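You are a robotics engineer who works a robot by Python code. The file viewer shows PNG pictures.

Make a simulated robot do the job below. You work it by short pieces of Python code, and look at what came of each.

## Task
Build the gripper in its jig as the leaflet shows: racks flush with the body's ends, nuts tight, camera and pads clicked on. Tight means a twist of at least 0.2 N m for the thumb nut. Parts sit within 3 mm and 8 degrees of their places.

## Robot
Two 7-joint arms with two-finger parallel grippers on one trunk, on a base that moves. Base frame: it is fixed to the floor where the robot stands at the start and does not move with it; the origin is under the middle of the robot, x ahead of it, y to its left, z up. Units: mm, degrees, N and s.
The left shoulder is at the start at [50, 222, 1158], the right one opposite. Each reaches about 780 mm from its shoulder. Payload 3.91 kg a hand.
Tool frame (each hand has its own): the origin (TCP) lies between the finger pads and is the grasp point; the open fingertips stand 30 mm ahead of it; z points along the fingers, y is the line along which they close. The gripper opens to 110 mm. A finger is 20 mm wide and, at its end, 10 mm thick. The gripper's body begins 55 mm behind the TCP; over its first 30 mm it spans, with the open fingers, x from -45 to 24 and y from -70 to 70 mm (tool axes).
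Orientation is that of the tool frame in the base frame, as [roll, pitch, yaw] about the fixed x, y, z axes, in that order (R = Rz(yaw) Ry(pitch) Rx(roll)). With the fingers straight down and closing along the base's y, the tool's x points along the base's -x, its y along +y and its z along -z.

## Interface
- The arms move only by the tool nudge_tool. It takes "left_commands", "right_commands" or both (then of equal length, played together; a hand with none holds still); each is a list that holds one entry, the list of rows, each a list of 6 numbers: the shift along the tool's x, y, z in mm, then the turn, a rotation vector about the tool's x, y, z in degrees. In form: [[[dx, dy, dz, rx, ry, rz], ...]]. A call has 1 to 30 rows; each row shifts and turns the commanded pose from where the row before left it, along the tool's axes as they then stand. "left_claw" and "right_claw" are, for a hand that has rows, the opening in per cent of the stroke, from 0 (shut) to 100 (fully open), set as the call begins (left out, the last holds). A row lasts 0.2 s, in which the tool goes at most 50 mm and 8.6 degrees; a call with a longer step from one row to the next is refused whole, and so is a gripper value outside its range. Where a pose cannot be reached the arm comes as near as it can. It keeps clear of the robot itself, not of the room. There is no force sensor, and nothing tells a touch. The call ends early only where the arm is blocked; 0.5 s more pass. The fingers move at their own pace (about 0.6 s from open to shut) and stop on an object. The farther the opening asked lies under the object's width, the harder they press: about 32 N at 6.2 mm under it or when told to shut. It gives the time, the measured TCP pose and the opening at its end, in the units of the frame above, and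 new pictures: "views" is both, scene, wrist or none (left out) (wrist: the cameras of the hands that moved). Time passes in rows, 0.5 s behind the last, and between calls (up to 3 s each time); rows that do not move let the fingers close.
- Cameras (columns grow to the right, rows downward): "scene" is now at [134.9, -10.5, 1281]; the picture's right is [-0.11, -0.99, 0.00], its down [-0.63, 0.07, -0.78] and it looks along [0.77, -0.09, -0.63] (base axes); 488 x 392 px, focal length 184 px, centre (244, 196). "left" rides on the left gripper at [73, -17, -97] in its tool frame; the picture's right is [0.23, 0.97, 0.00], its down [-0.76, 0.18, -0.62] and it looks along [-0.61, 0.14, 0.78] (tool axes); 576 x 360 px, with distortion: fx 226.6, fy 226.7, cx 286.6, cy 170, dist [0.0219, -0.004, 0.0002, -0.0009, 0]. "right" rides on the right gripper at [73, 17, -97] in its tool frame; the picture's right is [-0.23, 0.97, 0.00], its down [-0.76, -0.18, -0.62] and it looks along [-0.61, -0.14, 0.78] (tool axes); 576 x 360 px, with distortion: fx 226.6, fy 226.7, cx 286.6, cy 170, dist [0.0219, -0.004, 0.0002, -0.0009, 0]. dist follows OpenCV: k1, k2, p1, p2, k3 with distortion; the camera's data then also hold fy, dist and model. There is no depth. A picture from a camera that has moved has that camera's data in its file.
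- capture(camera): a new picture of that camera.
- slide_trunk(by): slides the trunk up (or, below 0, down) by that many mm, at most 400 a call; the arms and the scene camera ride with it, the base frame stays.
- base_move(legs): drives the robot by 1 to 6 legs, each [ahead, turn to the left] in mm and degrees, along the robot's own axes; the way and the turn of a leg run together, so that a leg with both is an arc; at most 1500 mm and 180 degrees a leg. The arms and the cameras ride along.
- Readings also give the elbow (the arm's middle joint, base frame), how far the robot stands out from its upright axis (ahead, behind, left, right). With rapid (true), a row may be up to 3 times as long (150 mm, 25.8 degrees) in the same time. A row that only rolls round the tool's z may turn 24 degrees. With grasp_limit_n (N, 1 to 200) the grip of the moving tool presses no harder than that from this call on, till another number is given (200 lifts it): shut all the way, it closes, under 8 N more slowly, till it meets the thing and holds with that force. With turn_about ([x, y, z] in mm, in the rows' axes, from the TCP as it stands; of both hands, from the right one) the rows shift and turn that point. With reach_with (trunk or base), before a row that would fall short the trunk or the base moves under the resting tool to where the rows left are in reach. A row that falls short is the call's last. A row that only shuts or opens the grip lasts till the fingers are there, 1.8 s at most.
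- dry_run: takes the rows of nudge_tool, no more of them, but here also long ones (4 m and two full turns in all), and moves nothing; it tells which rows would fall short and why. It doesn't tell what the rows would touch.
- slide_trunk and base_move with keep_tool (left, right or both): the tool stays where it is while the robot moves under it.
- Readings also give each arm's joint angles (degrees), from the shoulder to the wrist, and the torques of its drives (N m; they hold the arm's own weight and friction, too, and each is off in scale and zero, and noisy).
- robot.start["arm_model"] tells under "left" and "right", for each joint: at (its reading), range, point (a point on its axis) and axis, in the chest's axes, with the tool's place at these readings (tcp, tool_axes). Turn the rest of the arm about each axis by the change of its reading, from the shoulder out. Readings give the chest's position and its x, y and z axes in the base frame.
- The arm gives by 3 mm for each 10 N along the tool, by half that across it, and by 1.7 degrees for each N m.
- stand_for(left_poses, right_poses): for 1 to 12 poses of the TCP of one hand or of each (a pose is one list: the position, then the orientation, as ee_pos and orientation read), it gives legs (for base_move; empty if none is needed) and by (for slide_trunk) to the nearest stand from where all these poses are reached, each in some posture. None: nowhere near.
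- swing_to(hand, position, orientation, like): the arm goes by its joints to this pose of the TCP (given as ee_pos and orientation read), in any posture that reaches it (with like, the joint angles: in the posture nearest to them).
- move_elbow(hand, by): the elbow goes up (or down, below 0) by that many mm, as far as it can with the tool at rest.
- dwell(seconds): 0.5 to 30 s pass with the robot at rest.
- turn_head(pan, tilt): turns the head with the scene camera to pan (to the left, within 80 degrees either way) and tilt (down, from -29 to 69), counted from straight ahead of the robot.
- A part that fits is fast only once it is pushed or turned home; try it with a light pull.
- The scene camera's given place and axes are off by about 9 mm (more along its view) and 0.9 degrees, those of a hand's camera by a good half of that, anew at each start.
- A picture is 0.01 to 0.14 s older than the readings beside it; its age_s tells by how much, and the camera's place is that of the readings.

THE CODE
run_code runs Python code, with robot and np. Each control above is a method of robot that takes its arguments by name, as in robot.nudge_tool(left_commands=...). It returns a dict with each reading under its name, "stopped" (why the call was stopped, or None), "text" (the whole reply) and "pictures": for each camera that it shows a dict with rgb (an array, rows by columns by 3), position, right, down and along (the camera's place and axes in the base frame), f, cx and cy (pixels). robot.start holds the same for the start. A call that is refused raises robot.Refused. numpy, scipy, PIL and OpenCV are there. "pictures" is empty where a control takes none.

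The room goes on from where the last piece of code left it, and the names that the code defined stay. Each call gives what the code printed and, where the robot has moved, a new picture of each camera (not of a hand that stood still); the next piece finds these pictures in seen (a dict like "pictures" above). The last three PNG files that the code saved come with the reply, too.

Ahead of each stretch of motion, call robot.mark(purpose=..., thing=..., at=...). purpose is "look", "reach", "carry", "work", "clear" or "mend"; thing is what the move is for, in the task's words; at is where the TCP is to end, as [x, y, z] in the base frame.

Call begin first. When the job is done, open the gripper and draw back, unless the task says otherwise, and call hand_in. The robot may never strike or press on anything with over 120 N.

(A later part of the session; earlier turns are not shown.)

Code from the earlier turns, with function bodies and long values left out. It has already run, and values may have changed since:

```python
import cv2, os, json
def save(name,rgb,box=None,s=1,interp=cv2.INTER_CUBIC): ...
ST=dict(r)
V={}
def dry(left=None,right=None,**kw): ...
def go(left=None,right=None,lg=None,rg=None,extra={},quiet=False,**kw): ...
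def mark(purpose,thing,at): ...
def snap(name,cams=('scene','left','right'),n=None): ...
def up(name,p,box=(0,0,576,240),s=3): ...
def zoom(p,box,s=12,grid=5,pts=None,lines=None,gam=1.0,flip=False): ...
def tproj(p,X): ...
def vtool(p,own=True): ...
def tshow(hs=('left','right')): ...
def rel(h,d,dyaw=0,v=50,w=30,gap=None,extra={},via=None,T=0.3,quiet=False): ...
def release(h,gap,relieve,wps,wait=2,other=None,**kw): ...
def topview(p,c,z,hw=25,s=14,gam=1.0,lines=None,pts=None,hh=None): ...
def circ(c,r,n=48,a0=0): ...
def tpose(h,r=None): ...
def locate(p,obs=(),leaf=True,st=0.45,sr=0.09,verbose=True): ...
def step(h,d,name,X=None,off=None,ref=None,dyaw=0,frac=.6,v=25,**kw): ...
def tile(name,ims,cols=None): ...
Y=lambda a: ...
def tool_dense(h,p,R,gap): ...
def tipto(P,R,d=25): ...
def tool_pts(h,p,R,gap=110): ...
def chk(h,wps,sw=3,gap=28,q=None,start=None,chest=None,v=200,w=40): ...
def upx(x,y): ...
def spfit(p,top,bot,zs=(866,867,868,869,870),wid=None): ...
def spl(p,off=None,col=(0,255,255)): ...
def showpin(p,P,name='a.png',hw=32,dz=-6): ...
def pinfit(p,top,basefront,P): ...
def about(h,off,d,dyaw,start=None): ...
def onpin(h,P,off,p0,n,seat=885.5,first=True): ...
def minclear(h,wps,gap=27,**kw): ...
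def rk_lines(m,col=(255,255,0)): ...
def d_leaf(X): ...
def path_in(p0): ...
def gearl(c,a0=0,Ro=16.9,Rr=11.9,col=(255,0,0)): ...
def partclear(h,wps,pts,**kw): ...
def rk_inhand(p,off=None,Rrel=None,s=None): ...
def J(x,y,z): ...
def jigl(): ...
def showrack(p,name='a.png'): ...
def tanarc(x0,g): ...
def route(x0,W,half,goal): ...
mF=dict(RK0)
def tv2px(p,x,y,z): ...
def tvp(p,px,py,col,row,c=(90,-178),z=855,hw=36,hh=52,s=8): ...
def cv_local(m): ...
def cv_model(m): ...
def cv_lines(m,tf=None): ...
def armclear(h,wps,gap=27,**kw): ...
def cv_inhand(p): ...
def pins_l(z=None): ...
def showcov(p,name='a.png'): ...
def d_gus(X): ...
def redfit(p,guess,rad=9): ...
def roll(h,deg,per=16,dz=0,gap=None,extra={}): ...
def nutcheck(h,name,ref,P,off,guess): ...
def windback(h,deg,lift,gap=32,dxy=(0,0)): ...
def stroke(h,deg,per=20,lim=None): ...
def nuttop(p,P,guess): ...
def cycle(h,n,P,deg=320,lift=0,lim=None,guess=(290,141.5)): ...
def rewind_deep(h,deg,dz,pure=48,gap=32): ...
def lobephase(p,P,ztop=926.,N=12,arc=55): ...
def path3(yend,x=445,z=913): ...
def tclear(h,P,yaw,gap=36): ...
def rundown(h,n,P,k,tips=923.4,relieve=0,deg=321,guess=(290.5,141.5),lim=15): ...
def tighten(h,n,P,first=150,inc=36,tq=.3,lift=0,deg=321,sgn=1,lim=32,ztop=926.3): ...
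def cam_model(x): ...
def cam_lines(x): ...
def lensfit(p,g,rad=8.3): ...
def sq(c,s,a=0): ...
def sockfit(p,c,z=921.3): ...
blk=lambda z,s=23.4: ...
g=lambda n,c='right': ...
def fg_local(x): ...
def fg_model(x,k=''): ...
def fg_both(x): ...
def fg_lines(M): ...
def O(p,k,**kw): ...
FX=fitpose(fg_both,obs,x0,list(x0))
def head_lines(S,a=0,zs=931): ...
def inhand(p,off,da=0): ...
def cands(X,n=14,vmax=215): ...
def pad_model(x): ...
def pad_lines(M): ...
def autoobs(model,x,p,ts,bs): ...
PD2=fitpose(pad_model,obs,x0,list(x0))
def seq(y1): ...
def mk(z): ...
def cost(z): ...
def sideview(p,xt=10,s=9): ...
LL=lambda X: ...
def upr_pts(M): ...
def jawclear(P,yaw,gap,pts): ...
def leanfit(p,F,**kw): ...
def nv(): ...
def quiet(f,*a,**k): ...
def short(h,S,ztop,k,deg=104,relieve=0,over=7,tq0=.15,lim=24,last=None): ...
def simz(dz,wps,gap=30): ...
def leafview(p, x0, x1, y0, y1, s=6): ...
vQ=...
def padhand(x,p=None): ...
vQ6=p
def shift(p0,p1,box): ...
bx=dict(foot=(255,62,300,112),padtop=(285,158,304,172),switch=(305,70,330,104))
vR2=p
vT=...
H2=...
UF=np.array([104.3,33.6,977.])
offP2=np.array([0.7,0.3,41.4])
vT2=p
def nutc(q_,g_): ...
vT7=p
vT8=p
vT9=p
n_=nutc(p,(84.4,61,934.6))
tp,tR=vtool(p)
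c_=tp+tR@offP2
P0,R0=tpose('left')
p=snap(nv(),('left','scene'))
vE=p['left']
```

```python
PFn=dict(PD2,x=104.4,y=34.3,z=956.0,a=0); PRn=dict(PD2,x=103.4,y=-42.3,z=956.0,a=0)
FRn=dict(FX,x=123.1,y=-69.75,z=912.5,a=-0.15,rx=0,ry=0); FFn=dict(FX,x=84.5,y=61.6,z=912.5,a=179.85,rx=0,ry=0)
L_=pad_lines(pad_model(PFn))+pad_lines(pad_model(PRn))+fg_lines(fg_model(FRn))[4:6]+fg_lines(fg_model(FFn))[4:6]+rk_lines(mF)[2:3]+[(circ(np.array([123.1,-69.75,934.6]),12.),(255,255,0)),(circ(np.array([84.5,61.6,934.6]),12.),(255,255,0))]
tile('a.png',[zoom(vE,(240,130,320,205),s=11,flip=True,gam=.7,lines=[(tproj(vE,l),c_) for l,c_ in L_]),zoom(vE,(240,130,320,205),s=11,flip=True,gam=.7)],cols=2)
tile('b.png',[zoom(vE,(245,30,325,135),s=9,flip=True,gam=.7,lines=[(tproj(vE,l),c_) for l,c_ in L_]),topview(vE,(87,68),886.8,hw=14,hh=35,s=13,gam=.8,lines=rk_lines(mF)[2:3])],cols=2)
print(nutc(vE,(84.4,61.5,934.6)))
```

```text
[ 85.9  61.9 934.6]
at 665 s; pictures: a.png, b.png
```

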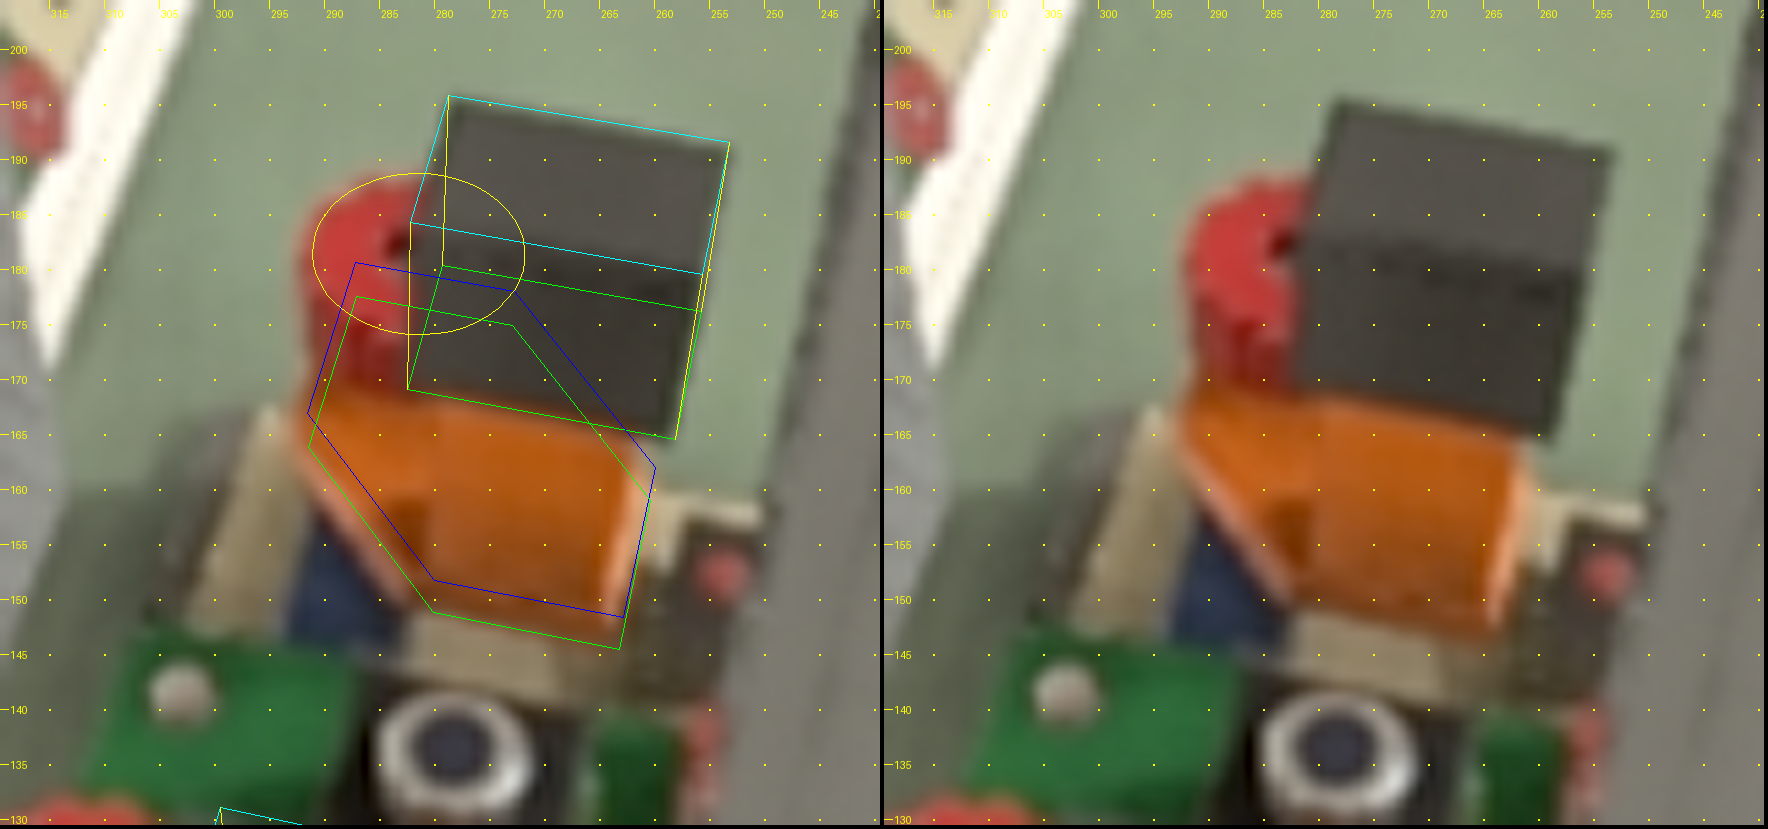

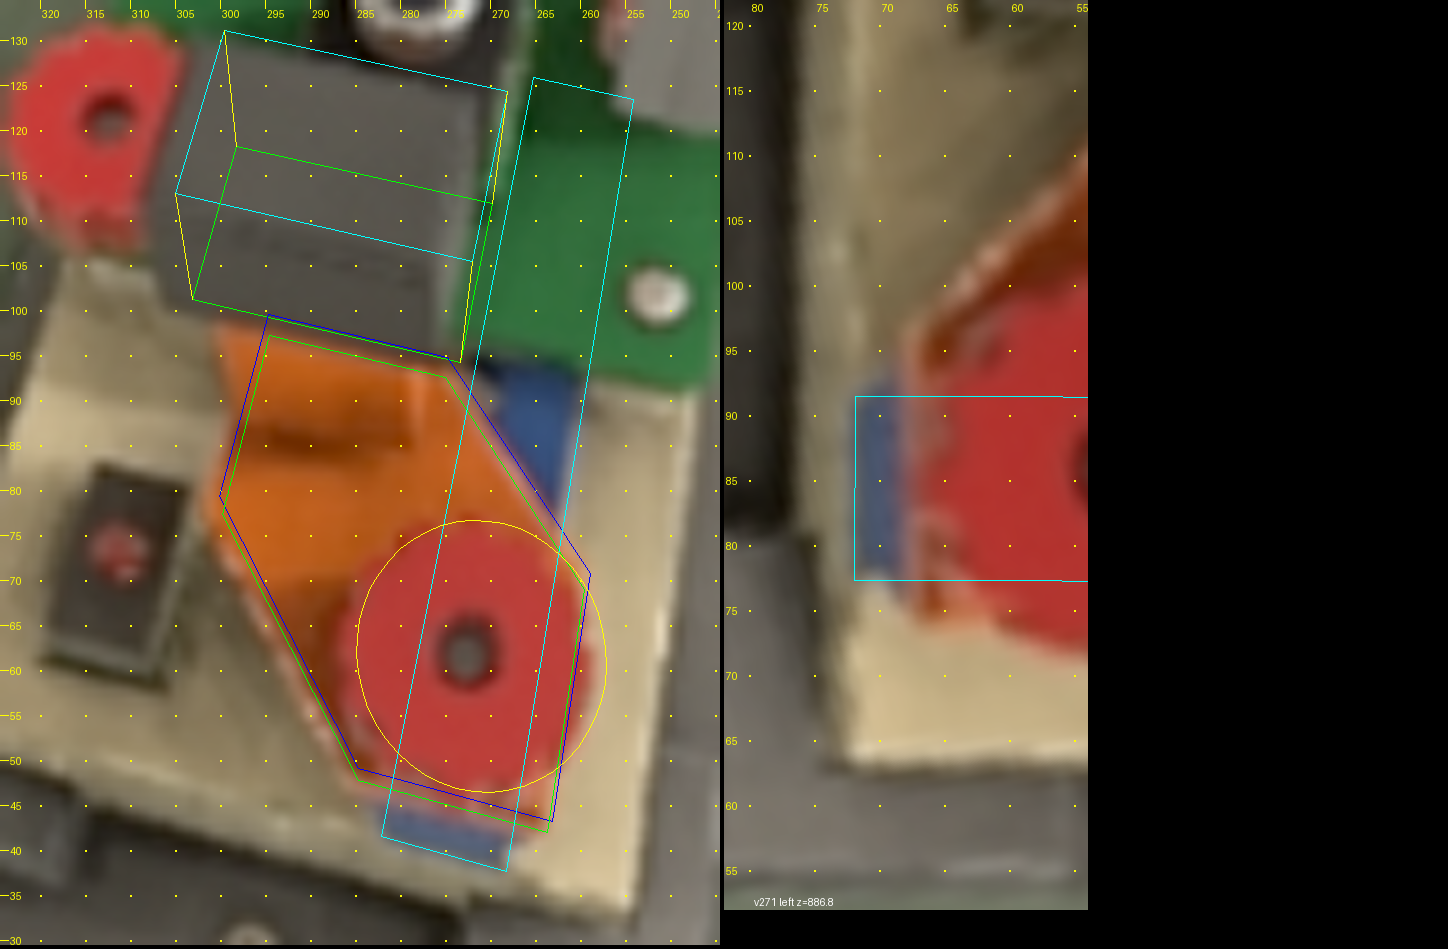

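```python
vE2=snap(nv(),('left',),n=10)['left']; locate(vE2)
tile('a.png',[zoom(vE2,(262,88,316,146),s=18,flip=True,gam=.6)])
tile('b.png',[topview(vE2,(104,34),980.3,hw=20,hh=22,s=14,gam=.6),topview(vE2,(104,-42),980.3,hw=20,hh=22,s=14,gam=.6),topview(vE2,(104,-4),942,hw=20,hh=22,s=14,gam=.8)],cols=3)
```

```text
('v272', 'left') n 105 corr [-0.4 -0.1 -0.8] rms 0.14 pts [] tool [104.37, 34.57, 1047.11]
at 665 s; pictures: a.png, b.png
```

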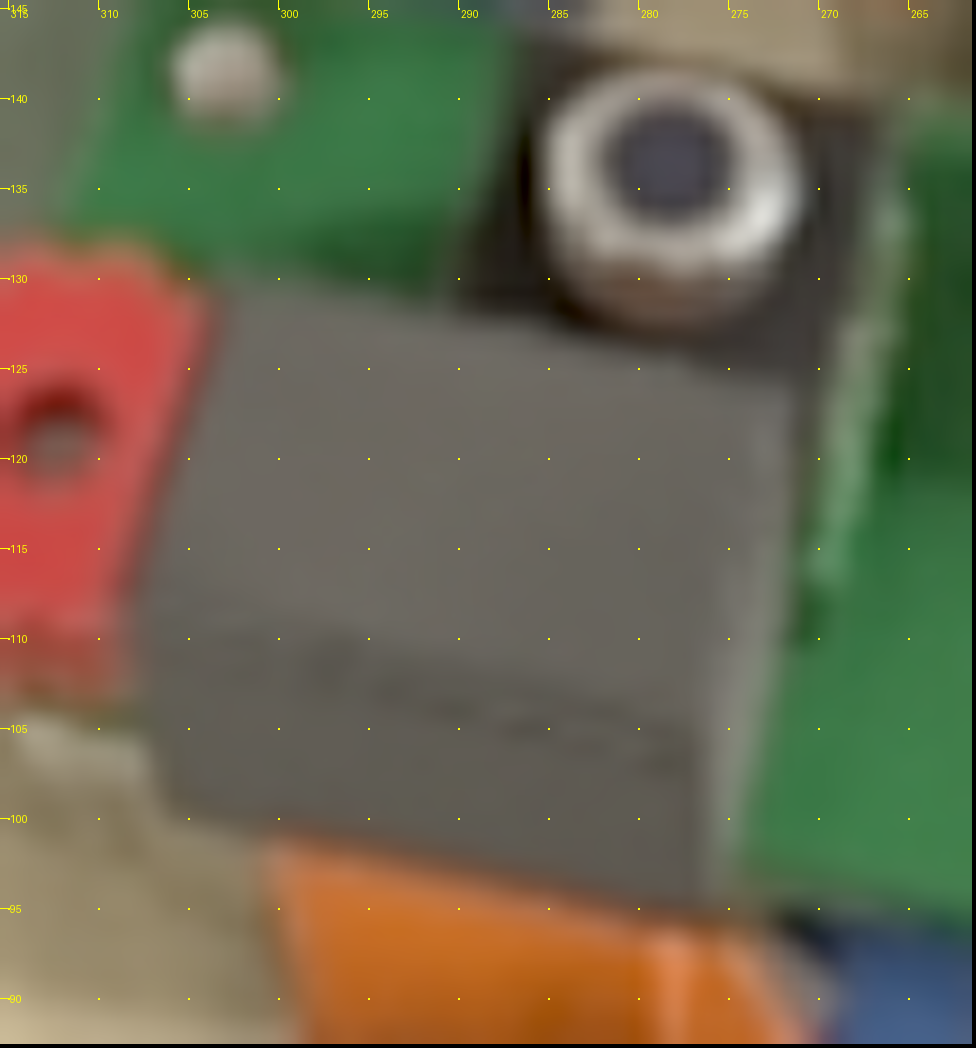

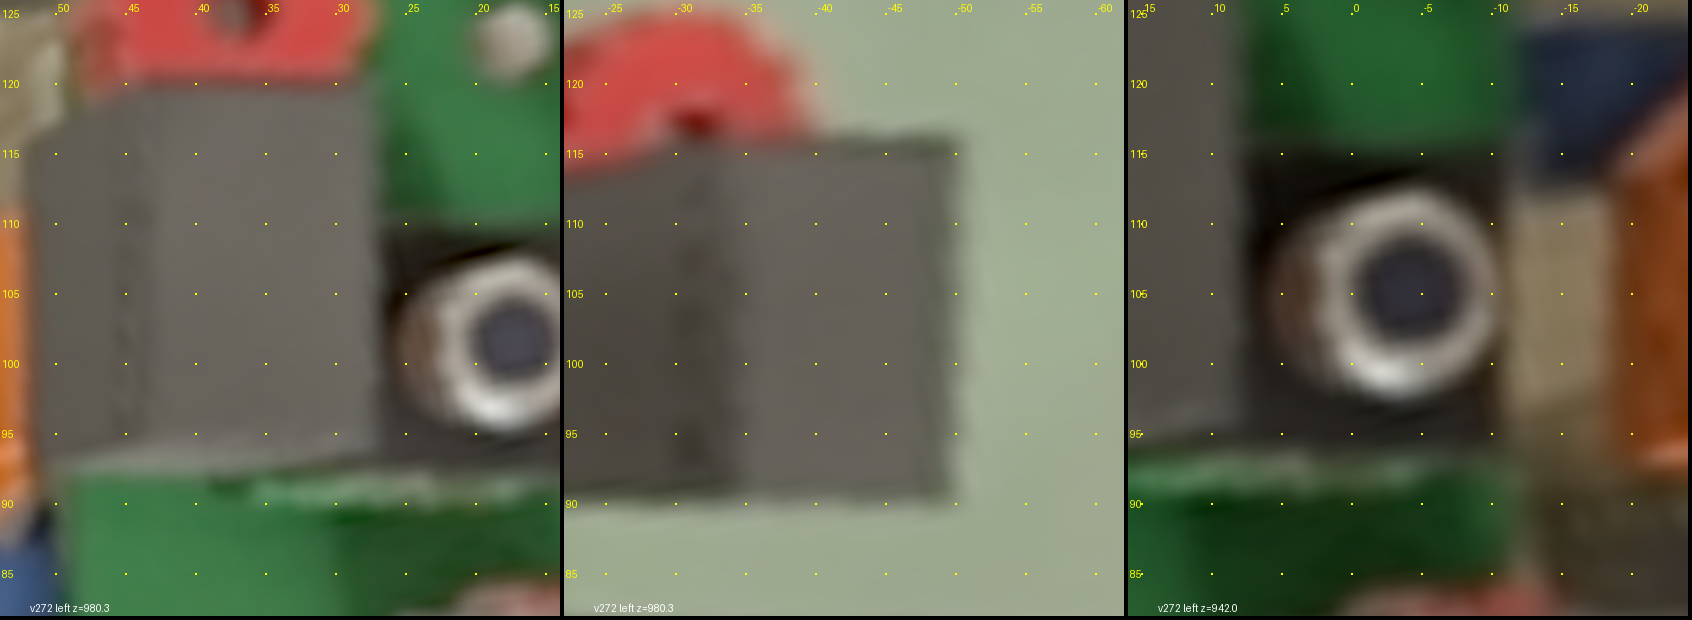

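```python
def tv(p,c,z,hw,hh,s=8):
    ys=c[1]+hw-(np.arange(2*hw*s)+.5)/s; xs=c[0]+hh-(np.arange(2*hh*s)+.5)/s
    Y_,X_=np.meshgrid(ys,xs); uv=tproj(p,np.c_[X_.ravel(),Y_.ravel(),np.full(X_.size,z)]).reshape(X_.shape+(2,)).astype(np.float32)
    return cv2.remap(p['rgb'].astype(np.float32),uv[...,0],uv[...,1],cv2.INTER_CUBIC),X_,Y_
def pin(p,c,z):
    a_,X_,Y_=tv(p,c,z,6,6); r=a_[...,0]; w=np.clip((r-np.percentile(r,20)-25)/30,0,1); return np.round([(w*X_).sum()/w.sum(),(w*Y_).sum()/w.sum()],2)
for q_ in (vT,vT2,vT7,vT9,vE2): print(q_['name'],'pin FL',pin(q_,(70.8,12.6),920),'pin BR',pin(q_,(137.6,-21),920) if q_ is vE2 else '')
for q_ in (V['v245']['left'],vQ,vQ6,vR2): print(q_['name'],'pin BR',pin(q_,(137.6,-21),920),'pin FL',pin(q_,(70.8,12.6),920) if q_ is vR2 else '')
tile('a.png',[topview(q_,(104,55),886.8,hw=28,hh=58,s=7,gam=.8,lines=[([(62.3,72),(146,72),(146,20),(62.3,20),(62.3,72)],(0,255,255))]) for q_ in (vT,vE2)]+[topview(q_,(104,-63),886.8,hw=28,hh=58,s=7,gam=.8,lines=[([(62.3,-80),(146,-80),(146,-20),(62.3,-20),(62.3,-80)],(0,255,255))]) for q_ in (vQ,vR2)],cols=4)
```

```text
v262 pin FL [72.1 16.1] pin BR 
v263 pin FL [72. 16.] pin BR 
v268 pin FL [72.7 15.2] pin BR 
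v270 pin FL [72.6 15.8] pin BR 
v272 pin FL [71.7 16.2] pin BR [136.2 -20.3]
v245 pin BR [138.2 -24.9] pin FL 
v249 pin BR [137.6 -24.4] pin FL 
v254 pin BR [136.6 -23.7] pin FL 
v258 pin BR [137.5 -24.6] pin FL [72.  12.6]
at 665 s; pictures: a.png
```

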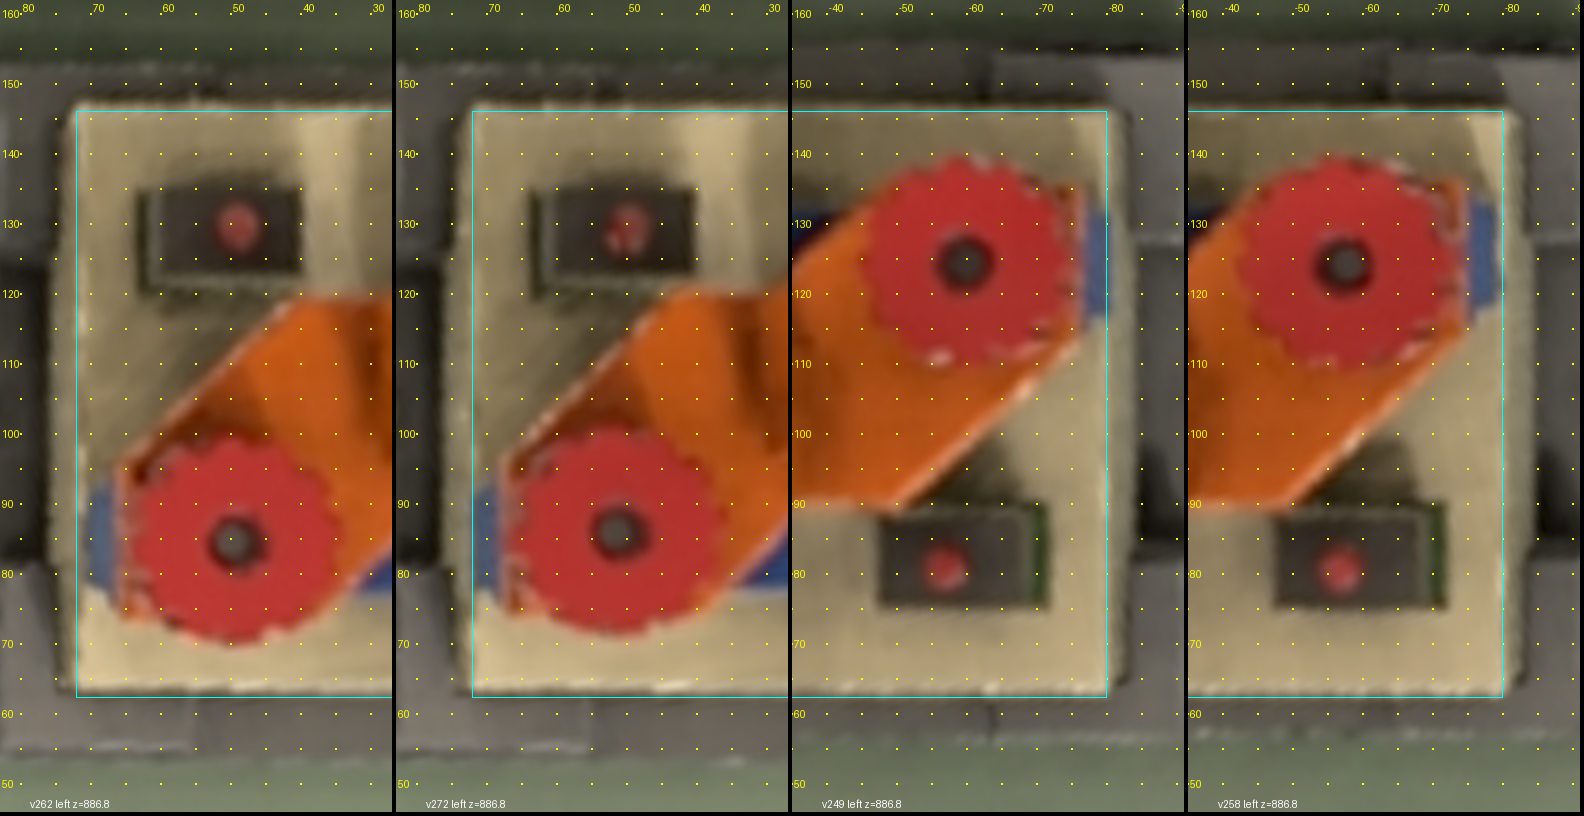

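```python
wE=[((70,165,1085),Y(-82))]
t=dry(left=wE,v=150); print(armclear('left',wE,90),minclear('left',wE,90))
if 'every row' in t:
    mark('clear','finished gripper',(70,165,1085))
    go(left=wE,lg=90,v=150)
    S_=snap(nv(),('left','scene'),n=6); vZ=S_['left']; locate(vZ)
    up('a.png',vZ,box=(210,70,370,225),s=6)
    save('b.png',S_['scene']['rgb'],box=(0,90,220,330),s=4)
    tshow()
```

```text
rows 7 every row is in reach
(array([ 56.2,  98.2, 207.7]), array([ 104.,   37., 1049.])) [  98.2  104.8   34.6 1048. ]
left [69.18, 164.54, 1085.12] read [  68.7  163.9 1085.8] yaw -81.86 z-axis [0.17, 0.16] gap 90.4 
   q [82.2, 68.5, -71.6, 124.9, -85.9, 101.0, -109.1] tq [7.98, -0.08, 5.03, -0.66, 0.03, -0.02, 0.2] elb [ 311.2  310.2 1219.1]
t 666.8 stopped None base [-156.   544.6] -96.4 chest [-158.   541.3 1229.9]
('v273', 'left') n 119 corr [ 0.1 -0.4 -1. ] rms 0.14 pts [] tool [69.32, 164.16, 1084.12]
left [69.18, 164.54, 1085.12] read [  68.7  163.9 1085.8] yaw -81.86 z-axis [0.17, 0.16] gap 90.4 
   q [82.2, 68.5, -71.6, 124.9, -85.9, 101.0, -109.1] tq [7.98, -0.08, 5.03, -0.66, 0.03, -0.02, 0.2] elb [ 311.2  310.2 1219.1]
right [-310.37, 256.59, 1149.44] read [-310.5  254.8 1149.9] yaw 169.61 z-axis [-0.24, 0.13] gap 31.4 
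   q [101.4, 40.4, -77.2, 127.9, -70.4, 100.5, 4.2] tq [10.12, -0.5, 4.93, -1.86, -0.03, -0.04, 0.01] elb [-585.6  306.8 1283.9]
t 666.8 stopped None base [-156.   544.6] -96.4 chest [-158.   541.3 1229.9]
at 667 s; pictures: scene, left, a.png, b.png
```

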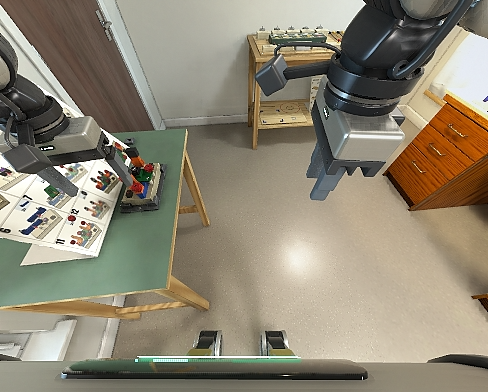

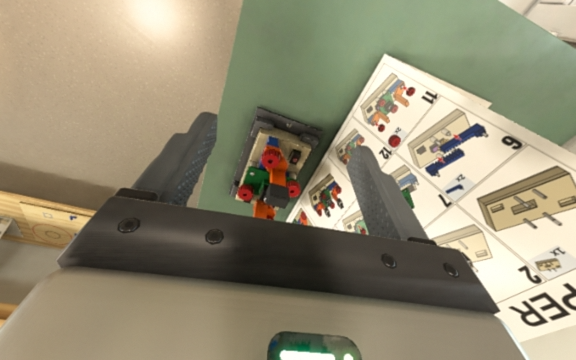

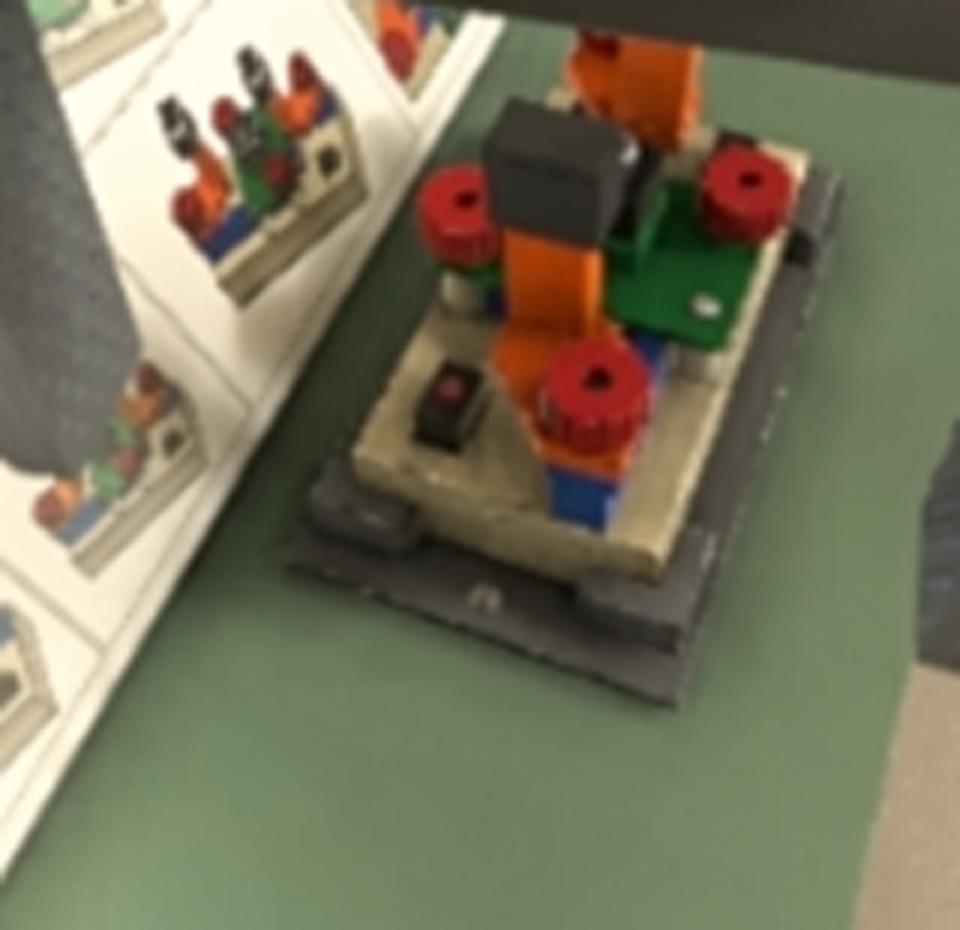

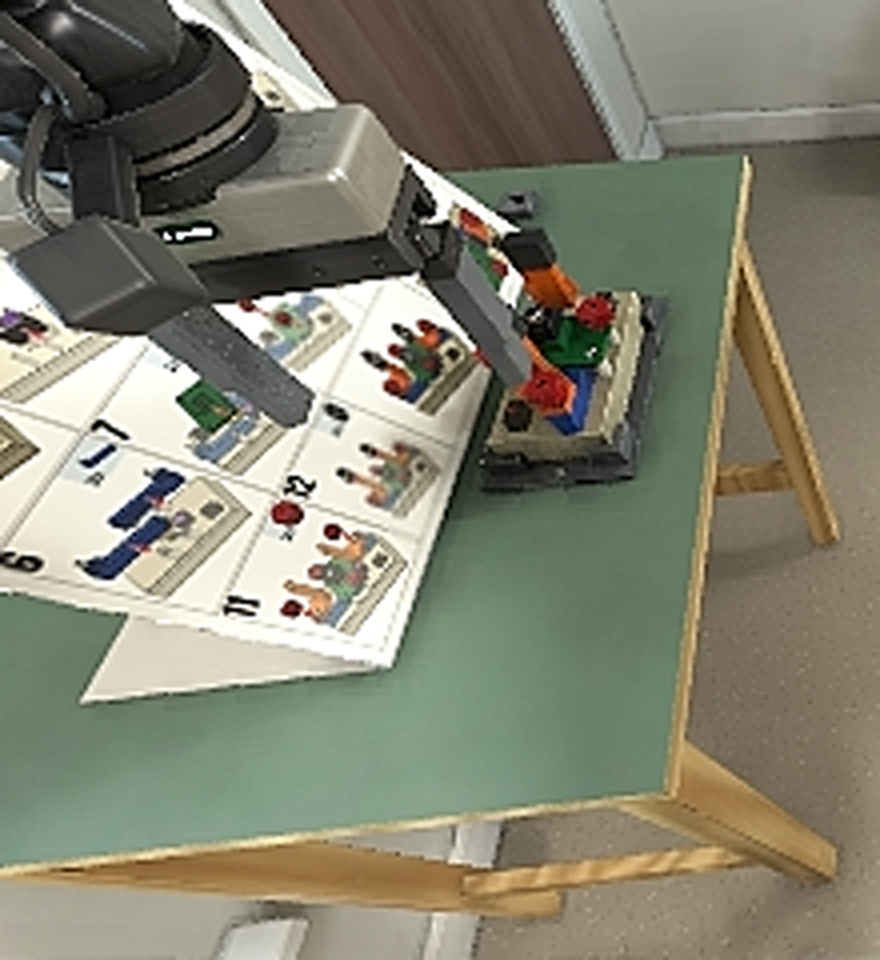

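```python
PFn=dict(PD2,x=107.0,y=35.0,z=956.0,a=0)
body=[([(63.2,72,886.8),(147,72,886.8),(146.6,-80,886.8),(62.8,-80,886.8),(63.2,72,886.8)],(0,255,0))]
tile('a.png',[zoom(vZ,(240,115,325,215),s=10,flip=True,gam=.75,lines=[(tproj(vZ,l),c_) for l,c_ in body+pad_lines(pad_model(PFn))+rk_lines(dict(mF,x=78))[2:3]+[(circ(np.array([85.9,61.9,934.6]),12.),(255,255,0))]])])
print(ST['left_finger_gap'],ST['right_finger_gap'])
```

```text
90.4 31.4
at 667 s; pictures: a.png
```

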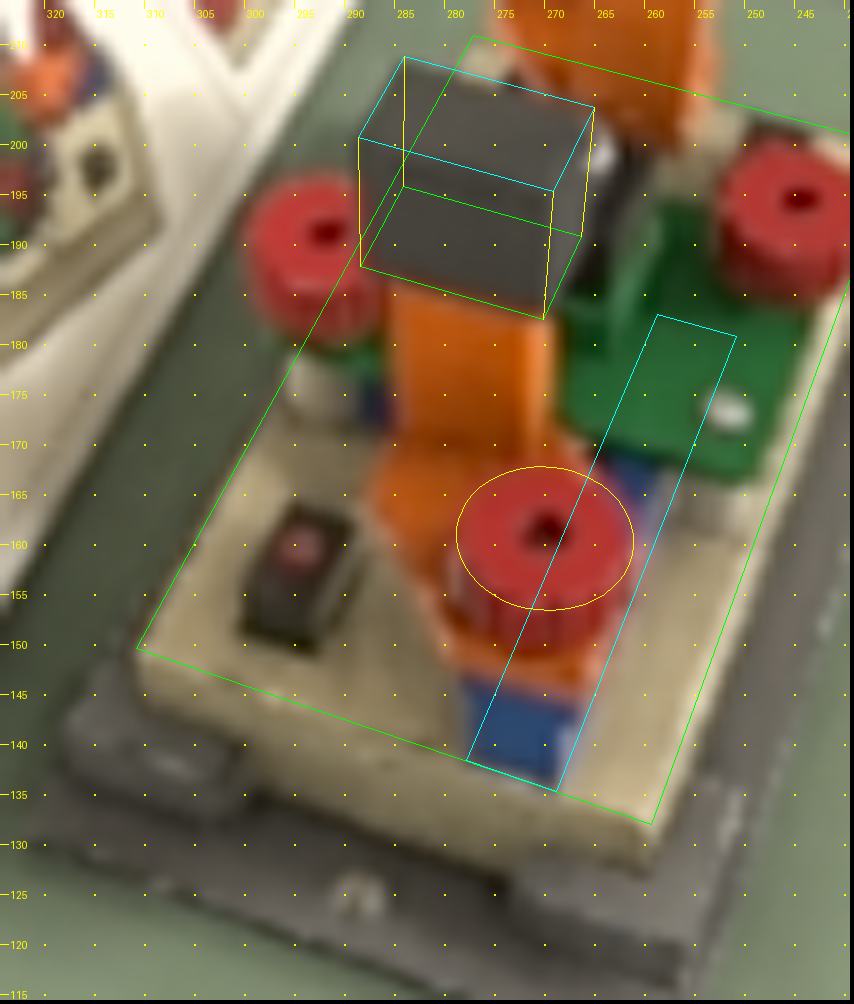

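Request:
hand_in()

```text
Handed in.
```

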